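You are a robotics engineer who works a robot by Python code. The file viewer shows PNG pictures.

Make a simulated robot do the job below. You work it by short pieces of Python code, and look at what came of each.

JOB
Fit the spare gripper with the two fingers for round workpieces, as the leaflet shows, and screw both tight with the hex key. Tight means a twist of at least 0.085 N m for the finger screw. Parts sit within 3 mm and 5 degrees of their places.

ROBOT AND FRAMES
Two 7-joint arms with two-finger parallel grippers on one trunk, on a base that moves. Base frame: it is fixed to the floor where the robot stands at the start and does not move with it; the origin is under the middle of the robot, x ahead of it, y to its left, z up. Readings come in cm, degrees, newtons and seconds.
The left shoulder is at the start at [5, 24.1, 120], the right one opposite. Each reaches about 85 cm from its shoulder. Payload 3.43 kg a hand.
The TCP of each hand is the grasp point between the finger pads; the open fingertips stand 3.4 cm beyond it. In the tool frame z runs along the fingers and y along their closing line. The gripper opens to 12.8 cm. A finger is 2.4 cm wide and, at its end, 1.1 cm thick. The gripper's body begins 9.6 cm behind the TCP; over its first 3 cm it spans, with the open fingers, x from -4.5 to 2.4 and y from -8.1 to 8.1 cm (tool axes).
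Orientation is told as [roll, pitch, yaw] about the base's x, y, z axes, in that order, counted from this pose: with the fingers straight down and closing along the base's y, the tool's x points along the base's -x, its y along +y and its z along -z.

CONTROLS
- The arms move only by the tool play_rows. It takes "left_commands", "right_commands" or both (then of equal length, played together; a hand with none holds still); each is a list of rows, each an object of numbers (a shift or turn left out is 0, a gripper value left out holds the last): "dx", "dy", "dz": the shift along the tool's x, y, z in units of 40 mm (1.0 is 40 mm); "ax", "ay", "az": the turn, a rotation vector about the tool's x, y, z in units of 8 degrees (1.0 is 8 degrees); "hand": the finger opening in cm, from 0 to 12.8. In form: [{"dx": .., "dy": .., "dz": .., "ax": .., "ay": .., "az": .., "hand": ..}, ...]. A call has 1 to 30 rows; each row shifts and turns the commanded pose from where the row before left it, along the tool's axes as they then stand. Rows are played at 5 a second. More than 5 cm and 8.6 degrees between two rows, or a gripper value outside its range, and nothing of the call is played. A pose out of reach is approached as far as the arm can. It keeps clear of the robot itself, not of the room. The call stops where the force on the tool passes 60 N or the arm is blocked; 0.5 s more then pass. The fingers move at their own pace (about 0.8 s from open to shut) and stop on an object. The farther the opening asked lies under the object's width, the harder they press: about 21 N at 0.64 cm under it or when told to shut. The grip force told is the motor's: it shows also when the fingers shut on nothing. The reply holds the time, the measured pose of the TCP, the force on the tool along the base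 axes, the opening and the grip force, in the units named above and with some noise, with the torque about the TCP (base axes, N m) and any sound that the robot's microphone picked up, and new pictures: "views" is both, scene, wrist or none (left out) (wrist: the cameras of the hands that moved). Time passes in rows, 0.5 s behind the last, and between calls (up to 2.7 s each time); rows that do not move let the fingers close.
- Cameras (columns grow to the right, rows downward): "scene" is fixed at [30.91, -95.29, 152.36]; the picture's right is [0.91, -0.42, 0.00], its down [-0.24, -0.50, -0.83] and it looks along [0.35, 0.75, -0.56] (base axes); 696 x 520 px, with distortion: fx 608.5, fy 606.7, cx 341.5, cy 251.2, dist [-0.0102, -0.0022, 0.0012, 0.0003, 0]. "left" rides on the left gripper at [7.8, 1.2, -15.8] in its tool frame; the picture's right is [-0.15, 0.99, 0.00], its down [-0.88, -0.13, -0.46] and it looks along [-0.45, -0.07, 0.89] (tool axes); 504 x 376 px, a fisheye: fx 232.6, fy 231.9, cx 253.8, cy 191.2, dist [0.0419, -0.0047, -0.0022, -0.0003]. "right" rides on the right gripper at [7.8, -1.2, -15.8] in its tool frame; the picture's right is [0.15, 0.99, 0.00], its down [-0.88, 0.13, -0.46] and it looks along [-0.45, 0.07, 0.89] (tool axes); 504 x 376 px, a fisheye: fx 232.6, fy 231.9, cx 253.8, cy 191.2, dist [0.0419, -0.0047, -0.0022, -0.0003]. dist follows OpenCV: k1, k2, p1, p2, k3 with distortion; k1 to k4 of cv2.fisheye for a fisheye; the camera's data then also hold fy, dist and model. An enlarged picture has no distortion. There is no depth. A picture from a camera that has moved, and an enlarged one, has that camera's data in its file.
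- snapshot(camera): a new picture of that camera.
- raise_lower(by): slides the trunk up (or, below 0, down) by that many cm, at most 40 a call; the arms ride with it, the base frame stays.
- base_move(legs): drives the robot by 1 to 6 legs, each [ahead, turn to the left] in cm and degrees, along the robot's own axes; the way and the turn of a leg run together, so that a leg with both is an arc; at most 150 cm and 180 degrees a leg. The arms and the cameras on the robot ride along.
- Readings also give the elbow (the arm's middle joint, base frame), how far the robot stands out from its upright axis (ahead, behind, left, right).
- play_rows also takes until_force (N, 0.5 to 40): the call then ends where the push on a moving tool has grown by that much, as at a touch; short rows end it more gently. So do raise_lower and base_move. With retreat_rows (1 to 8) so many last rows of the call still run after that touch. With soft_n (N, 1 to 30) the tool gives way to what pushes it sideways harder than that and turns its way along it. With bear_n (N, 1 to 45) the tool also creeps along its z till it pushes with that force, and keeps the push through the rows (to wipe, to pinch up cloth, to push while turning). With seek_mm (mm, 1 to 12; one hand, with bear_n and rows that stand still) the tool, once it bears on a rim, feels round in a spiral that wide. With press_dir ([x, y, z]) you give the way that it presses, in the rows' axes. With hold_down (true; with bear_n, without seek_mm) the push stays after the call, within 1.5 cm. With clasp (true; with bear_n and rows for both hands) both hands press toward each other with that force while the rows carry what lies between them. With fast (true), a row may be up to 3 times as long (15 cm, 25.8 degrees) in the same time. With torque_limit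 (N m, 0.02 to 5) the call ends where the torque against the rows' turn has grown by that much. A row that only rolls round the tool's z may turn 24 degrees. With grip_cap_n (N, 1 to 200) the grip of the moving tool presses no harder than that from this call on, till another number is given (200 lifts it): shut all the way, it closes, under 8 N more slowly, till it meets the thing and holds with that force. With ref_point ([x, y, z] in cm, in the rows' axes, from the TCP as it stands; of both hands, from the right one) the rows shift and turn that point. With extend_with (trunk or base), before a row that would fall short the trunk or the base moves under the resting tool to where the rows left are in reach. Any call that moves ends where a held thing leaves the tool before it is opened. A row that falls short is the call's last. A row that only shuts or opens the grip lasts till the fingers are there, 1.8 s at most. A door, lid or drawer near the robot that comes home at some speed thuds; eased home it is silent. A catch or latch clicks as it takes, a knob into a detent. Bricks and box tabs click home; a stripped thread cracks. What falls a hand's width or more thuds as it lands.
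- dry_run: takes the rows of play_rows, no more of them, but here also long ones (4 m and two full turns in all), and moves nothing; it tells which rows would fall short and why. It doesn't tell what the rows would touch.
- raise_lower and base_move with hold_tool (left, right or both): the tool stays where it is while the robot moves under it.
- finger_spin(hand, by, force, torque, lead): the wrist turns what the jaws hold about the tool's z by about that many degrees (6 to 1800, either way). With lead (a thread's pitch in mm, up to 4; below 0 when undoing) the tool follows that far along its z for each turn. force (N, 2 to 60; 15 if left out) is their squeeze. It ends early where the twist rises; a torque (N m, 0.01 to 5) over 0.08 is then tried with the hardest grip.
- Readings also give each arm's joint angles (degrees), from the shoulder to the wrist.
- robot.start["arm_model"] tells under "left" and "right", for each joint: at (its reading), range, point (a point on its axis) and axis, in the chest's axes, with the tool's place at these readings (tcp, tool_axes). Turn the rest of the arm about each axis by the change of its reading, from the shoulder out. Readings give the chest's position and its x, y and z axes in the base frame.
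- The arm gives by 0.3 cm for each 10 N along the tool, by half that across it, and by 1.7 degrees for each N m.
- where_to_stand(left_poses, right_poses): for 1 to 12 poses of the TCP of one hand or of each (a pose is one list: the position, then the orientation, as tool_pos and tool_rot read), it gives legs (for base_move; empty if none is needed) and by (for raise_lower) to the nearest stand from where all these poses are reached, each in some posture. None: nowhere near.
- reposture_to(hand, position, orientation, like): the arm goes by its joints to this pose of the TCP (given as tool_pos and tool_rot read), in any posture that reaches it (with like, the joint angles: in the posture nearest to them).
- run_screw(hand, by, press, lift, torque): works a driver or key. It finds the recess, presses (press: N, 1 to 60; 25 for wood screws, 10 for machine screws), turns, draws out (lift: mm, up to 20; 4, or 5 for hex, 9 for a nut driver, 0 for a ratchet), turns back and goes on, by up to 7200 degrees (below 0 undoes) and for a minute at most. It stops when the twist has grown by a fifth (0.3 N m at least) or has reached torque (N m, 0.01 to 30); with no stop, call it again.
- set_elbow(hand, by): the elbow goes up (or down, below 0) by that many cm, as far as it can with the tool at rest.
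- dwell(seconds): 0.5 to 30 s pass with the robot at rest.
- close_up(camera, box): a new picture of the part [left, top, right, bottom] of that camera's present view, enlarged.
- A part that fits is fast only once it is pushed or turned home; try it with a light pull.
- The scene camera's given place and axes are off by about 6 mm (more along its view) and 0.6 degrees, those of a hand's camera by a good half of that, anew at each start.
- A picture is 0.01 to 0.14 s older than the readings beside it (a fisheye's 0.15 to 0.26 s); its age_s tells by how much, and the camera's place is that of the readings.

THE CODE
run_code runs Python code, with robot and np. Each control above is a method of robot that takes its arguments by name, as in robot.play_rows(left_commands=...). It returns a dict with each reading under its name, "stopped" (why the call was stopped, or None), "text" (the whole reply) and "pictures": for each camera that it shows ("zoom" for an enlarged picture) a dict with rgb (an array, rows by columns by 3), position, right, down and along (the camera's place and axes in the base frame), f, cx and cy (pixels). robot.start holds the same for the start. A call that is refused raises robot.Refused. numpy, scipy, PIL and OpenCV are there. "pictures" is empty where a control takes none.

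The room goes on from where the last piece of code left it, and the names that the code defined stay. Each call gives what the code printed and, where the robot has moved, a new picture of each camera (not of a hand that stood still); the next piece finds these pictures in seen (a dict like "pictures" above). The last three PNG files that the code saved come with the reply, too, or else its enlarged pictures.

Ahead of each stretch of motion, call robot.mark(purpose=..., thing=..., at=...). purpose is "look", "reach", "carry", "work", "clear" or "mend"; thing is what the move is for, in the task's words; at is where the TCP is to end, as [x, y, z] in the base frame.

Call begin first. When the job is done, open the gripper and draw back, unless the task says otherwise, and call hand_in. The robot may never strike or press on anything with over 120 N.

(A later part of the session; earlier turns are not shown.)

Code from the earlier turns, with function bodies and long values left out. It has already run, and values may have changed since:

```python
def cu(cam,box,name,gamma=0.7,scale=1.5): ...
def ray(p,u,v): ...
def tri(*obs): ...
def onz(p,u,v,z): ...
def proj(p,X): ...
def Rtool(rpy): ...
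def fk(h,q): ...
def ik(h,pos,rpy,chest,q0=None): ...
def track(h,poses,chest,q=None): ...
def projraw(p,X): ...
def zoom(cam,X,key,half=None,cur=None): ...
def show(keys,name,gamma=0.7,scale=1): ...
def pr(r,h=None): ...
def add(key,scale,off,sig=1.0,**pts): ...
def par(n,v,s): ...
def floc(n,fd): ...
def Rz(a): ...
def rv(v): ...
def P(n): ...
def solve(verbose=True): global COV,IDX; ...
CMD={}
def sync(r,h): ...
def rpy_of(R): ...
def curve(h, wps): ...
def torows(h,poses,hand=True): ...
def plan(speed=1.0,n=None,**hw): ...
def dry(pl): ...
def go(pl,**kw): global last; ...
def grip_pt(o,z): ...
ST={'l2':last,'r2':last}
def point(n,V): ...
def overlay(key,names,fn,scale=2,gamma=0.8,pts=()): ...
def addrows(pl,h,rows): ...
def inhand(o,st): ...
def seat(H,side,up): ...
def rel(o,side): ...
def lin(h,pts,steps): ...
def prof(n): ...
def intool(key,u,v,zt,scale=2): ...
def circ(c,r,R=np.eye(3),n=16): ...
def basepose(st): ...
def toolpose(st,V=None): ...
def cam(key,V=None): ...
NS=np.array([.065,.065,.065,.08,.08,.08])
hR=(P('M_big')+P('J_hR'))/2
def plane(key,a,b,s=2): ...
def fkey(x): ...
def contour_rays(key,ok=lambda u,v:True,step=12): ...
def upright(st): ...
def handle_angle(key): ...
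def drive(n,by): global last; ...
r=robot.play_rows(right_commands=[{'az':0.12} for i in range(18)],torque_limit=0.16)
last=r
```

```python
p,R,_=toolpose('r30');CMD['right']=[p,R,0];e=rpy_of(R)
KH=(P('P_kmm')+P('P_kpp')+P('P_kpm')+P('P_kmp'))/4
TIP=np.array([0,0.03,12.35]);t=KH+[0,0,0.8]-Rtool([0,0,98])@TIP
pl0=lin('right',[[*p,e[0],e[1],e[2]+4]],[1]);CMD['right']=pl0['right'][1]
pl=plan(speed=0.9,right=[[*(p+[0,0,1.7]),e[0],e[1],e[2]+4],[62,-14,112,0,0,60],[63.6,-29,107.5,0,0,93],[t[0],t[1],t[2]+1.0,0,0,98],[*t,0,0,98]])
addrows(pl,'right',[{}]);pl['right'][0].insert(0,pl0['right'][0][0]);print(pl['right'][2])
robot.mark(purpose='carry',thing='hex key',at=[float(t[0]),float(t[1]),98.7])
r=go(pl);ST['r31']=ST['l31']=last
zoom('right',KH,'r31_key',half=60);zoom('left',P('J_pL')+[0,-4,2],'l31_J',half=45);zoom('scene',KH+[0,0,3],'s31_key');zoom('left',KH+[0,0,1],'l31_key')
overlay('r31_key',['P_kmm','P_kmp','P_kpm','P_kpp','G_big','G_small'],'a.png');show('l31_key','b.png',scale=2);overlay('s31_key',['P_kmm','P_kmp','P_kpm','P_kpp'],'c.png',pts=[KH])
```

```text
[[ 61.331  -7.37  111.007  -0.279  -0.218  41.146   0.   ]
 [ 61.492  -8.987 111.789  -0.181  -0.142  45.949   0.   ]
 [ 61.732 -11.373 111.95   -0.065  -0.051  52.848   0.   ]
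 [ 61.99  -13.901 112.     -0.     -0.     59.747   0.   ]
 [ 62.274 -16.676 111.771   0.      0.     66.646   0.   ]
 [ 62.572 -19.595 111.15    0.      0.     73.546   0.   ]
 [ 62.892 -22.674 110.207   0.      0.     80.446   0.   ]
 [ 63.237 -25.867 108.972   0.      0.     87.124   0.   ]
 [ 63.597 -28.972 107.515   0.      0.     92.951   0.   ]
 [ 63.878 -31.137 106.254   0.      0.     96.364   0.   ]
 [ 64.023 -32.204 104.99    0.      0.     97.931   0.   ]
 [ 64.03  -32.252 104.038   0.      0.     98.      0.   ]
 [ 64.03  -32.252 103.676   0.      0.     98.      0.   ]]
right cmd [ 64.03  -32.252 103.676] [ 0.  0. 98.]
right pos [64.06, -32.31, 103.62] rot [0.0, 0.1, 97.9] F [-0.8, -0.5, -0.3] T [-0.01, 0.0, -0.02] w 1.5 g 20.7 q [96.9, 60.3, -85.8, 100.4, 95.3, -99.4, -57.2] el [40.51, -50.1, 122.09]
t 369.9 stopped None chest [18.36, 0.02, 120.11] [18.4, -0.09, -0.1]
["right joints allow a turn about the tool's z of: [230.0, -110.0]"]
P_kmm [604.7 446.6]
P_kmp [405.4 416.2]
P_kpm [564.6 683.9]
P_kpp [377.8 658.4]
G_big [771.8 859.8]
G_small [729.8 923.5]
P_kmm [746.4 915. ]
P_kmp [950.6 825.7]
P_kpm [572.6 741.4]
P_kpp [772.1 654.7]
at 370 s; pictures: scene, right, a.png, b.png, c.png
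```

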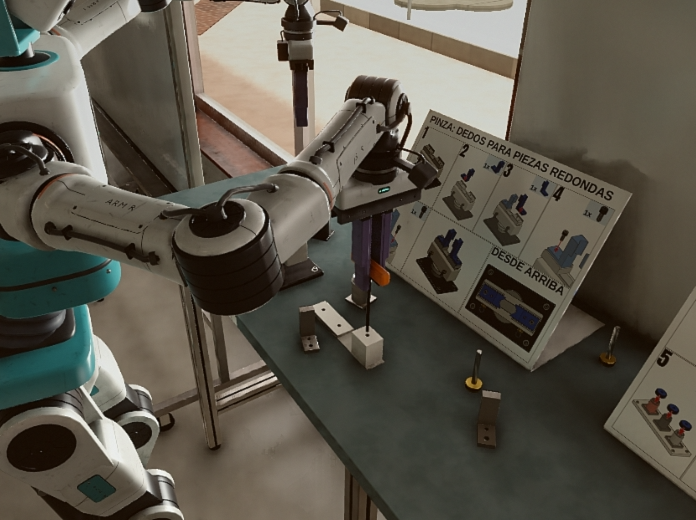

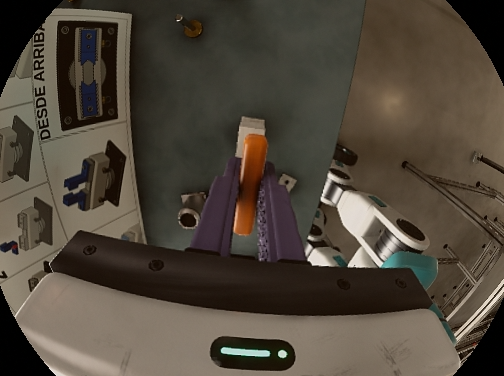

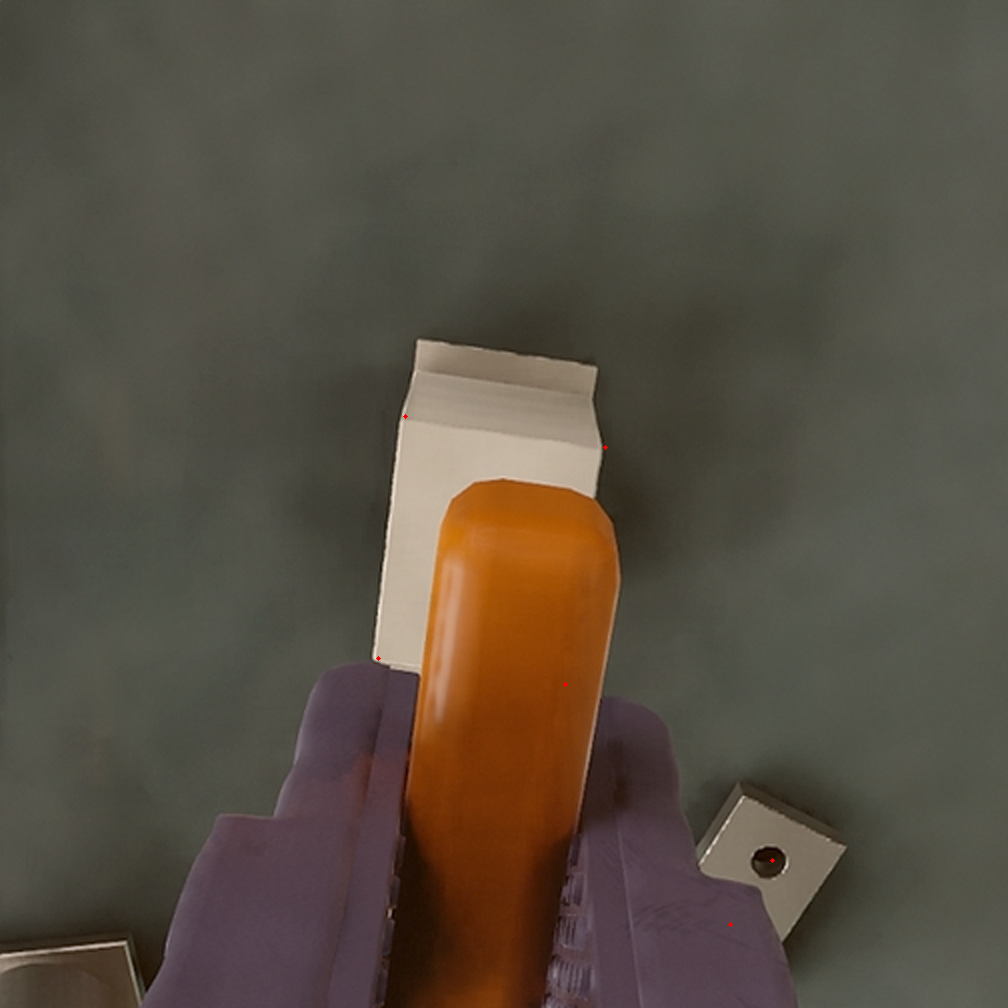

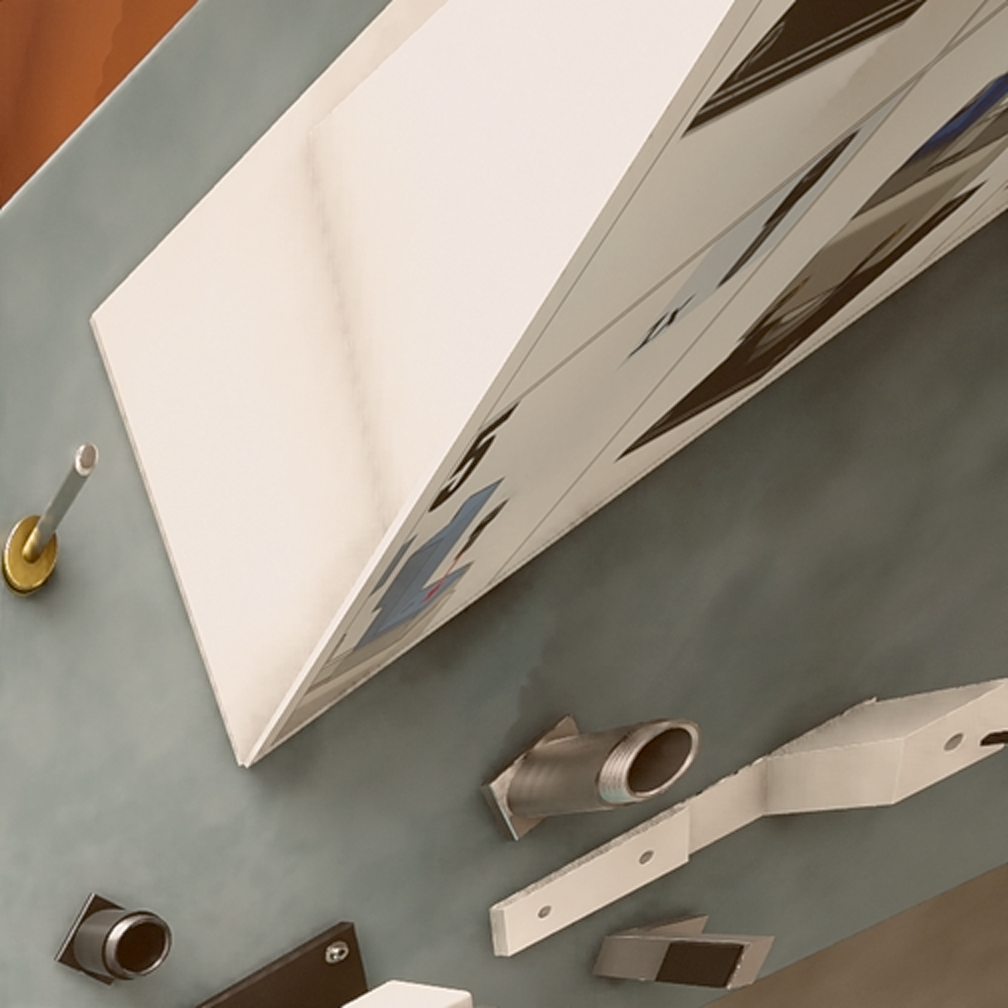

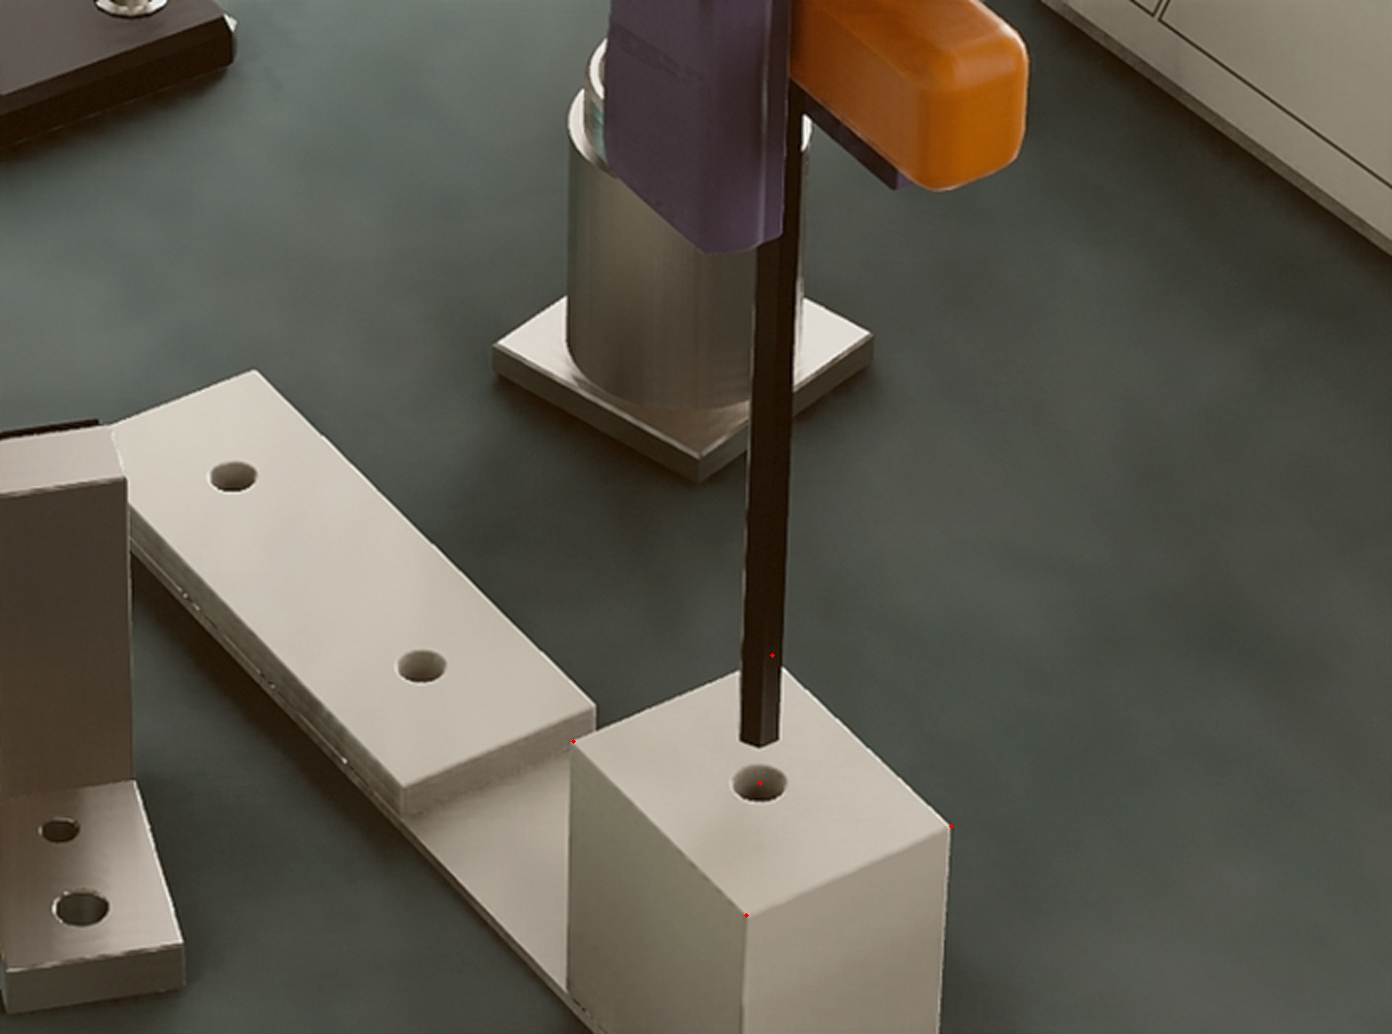

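```python
par('n_r31',np.zeros(6),NS)
add('r31_key',2,0,P_kmm=(602,447),P_kmp=(402,418),G_big=(769,861))
add('s31_key',2,0,T_r31m=(897,190),T_r31p=(782,235))
solve(['n_r31']);p,R,_=toolpose('r31');tipw=p+R@TIP
ts=onz(cam('s31_key'),759.5/2-.25,732/2-.25,tipw[2]);hs=onz(cam('s31_key'),759.5/2-.25,783/2-.25,KH[2])
print(p,rpy_of(R),tipw,ts,KH,hs)
d=((KH-tipw)+(hs-ts))/2*[1,1,0];print(d)
if np.linalg.norm(d)<0.25:
    CMD['right']=[p,R,0];e=rpy_of(R);q=p+d-[0,0,0.3]
    pl=lin('right',[[*q,*e],[*(q-[0,0,0.9]),*e],[q[0],q[1],98.9,*e],[q[0],q[1],98.4,*e]],[1,3,7,3])
    r=go(pl,until_force=3);ST['r32']=last
    zoom('scene',KH+[0,0,3],'s32_key');zoom('right',KH,'r32_key',half=60);show('s32_key','a.png')
```

```text
n_r31 [-0.011 -0.025  0.088 -0.04   0.02   0.005] +- [0.031 0.035 0.034 0.07  0.07  0.076]
rms 0.6141693050670334 it 2
  big ('l4_J', 'E_tp') [-2.534  0.361]
  big ('l4_J', 'E_tm') [2.495 0.623]
  big ('s14_scr', 'T_r14m') [-2.642 -2.394]
  big ('s16_J', 'T_r16m') [-2.669  0.691]
[ 63.958 -32.297 103.729] [ 0.045  0.024 97.876] [ 63.919 -32.308  91.379] [ 63.967 -32.26   91.379] [ 64.    -32.256  90.526] [ 63.99  -32.268  90.526]
[ 0.052  0.022 -0.   ]
right cmd [ 64.009 -32.276  98.4  ] [ 0.045  0.024 97.876]
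right pos [63.95, -32.3, 98.6] rot [0.0, 0.1, 97.9] F [0.6, -0.1, 0.4] T [-0.03, 0.0, 0.01] w 1.5 g 20.8 q [91.0, 61.2, -87.4, 101.8, 91.2, -93.3, -57.1] el [39.99, -50.41, 120.4]
t 373.4 stopped stopped in row 14 (right hand): the force on the tool changed by as much as was asked; the commanded pose now lies on the row's line, as far along as the tool got chest [18.34, 0.02, 120.1] [18.4, -0.09, -0.1]
["right joints allow a turn about the tool's z of: [230.0, -110.0]", "stopped in row 14 (right hand): the force on the tool changed by as much as was asked; the commanded pose now lies on the row's line, as far along as the tool got"]
at 373 s; pictures: scene, right, a.png
```

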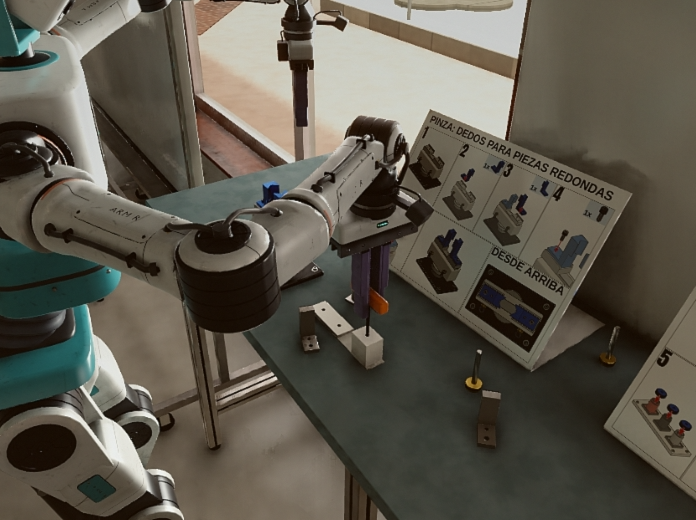

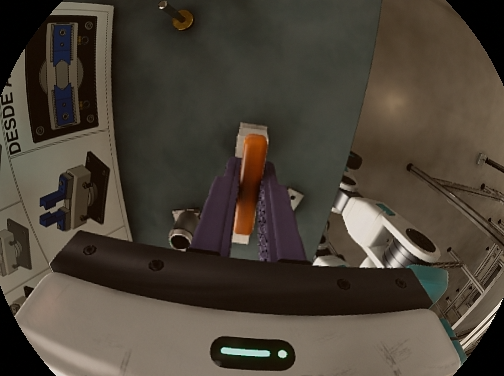

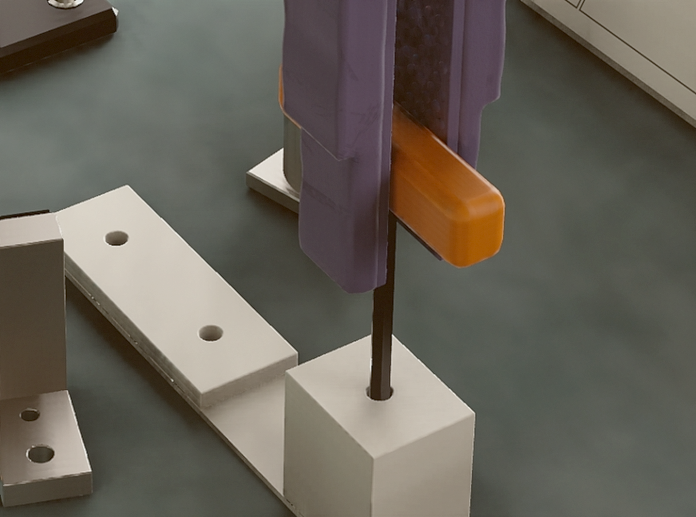

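```python
p,R,_=toolpose('r32');CMD['right']=[p,R,4.5];e=rpy_of(R)
pl=plan(speed=0.9,right=[[*(p+[0,0,5.5]),*e],[57,-28,113,0,0,98]])
pl['right'][0].insert(0,{'hand':4.5})
robot.mark(purpose='clear',thing='hex key',at=[57,-28,113])
r=go(pl);ST['r33']=ST['l33']=last
zoom('left',P('J_pL')+[0,-4,2],'l33_J',half=45);zoom('scene',KH+[0,0,3],'s33_key');zoom('scene',P('J_pL')+[0,-4,1],'s33_J')
show('l33_J','a.png',scale=2);show(['s33_key','s33_J'],'b.png')
```

```text
right cmd [ 57. -28. 113.] [ 0.  0. 98.]
right pos [57.06, -27.92, 112.94] rot [0.0, -0.1, 97.8] F [-0.3, -0.2, -0.5] T [-0.02, 0.02, 0.0] w 4.52 g 0.0 q [110.3, 60.0, -82.7, 111.1, 109.2, -109.1, -42.9] el [39.47, -49.77, 126.44]
t 376.3 stopped None chest [18.35, 0.02, 120.11] [18.4, -0.09, -0.1]
["right joints allow a turn about the tool's z of: [220.0, -130.0]"]
at 376 s; pictures: scene, right, a.png, b.png
```

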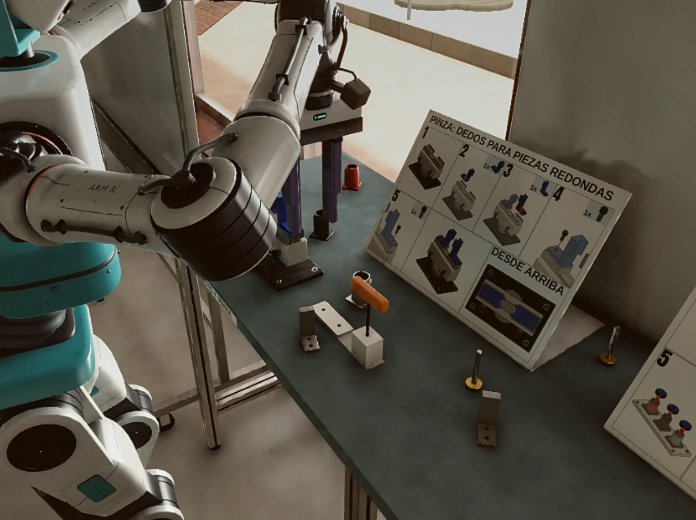

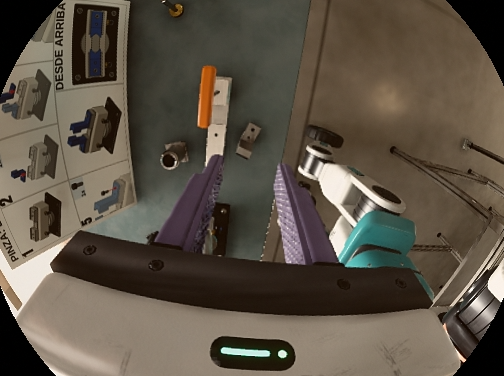

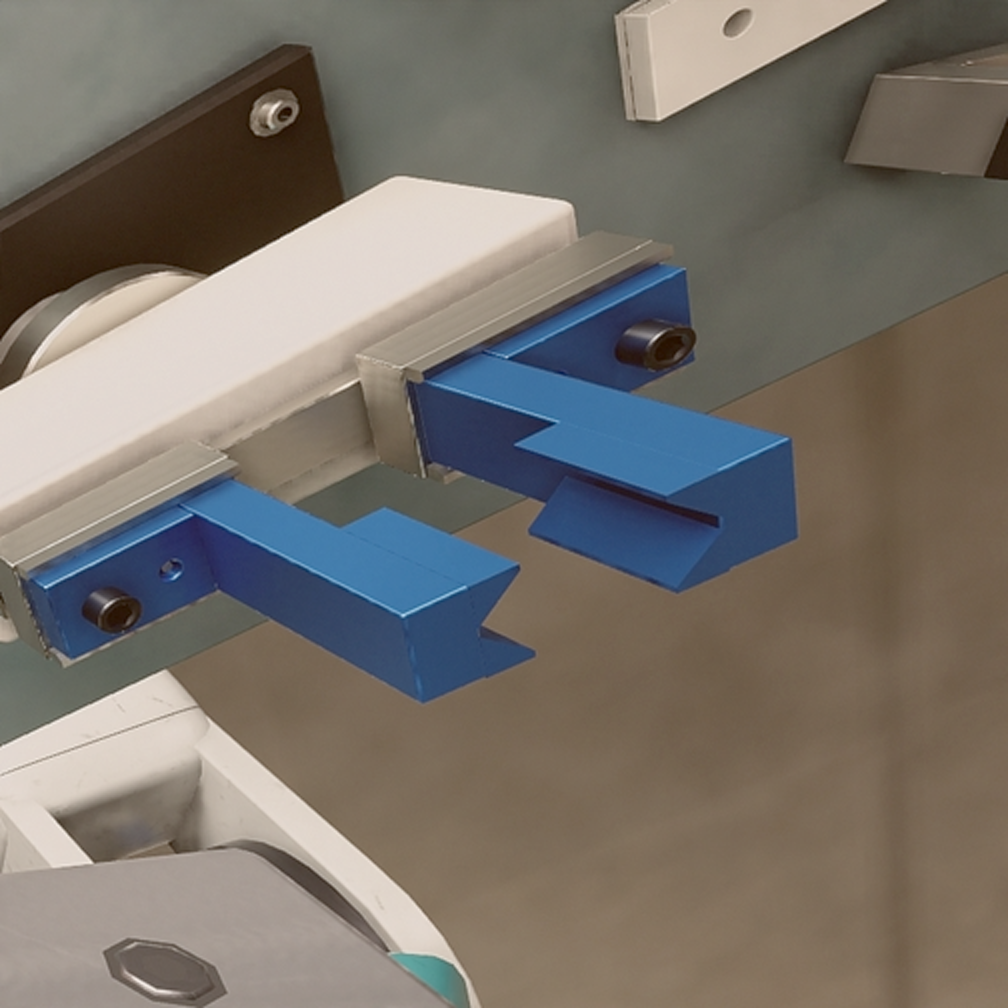

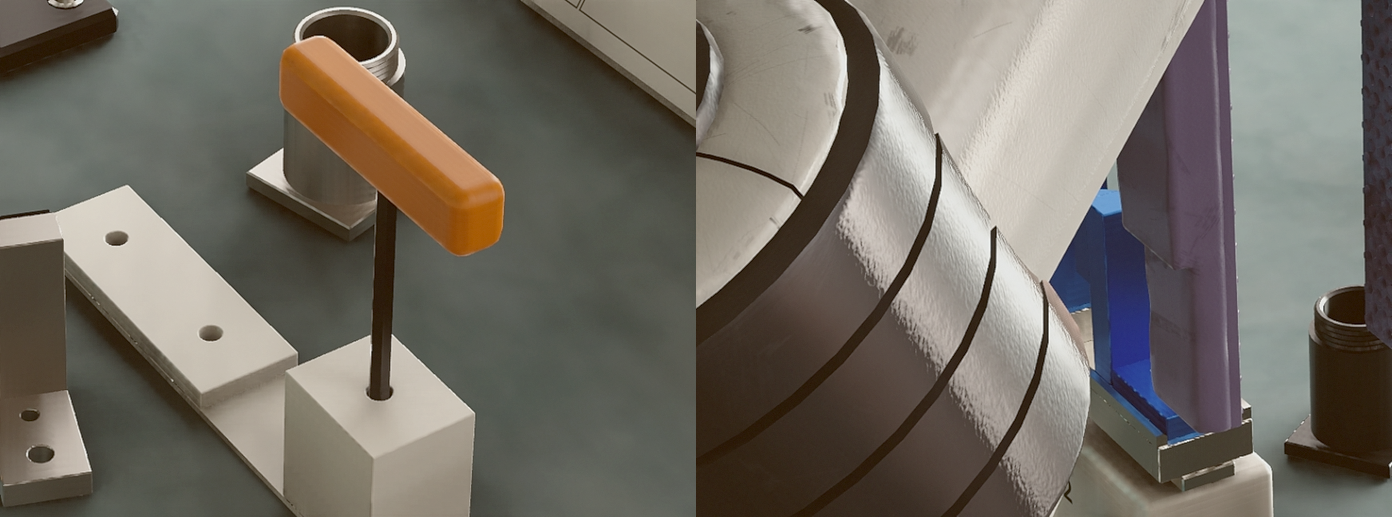

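Request:
hand_in()

```text
Handed in.
```

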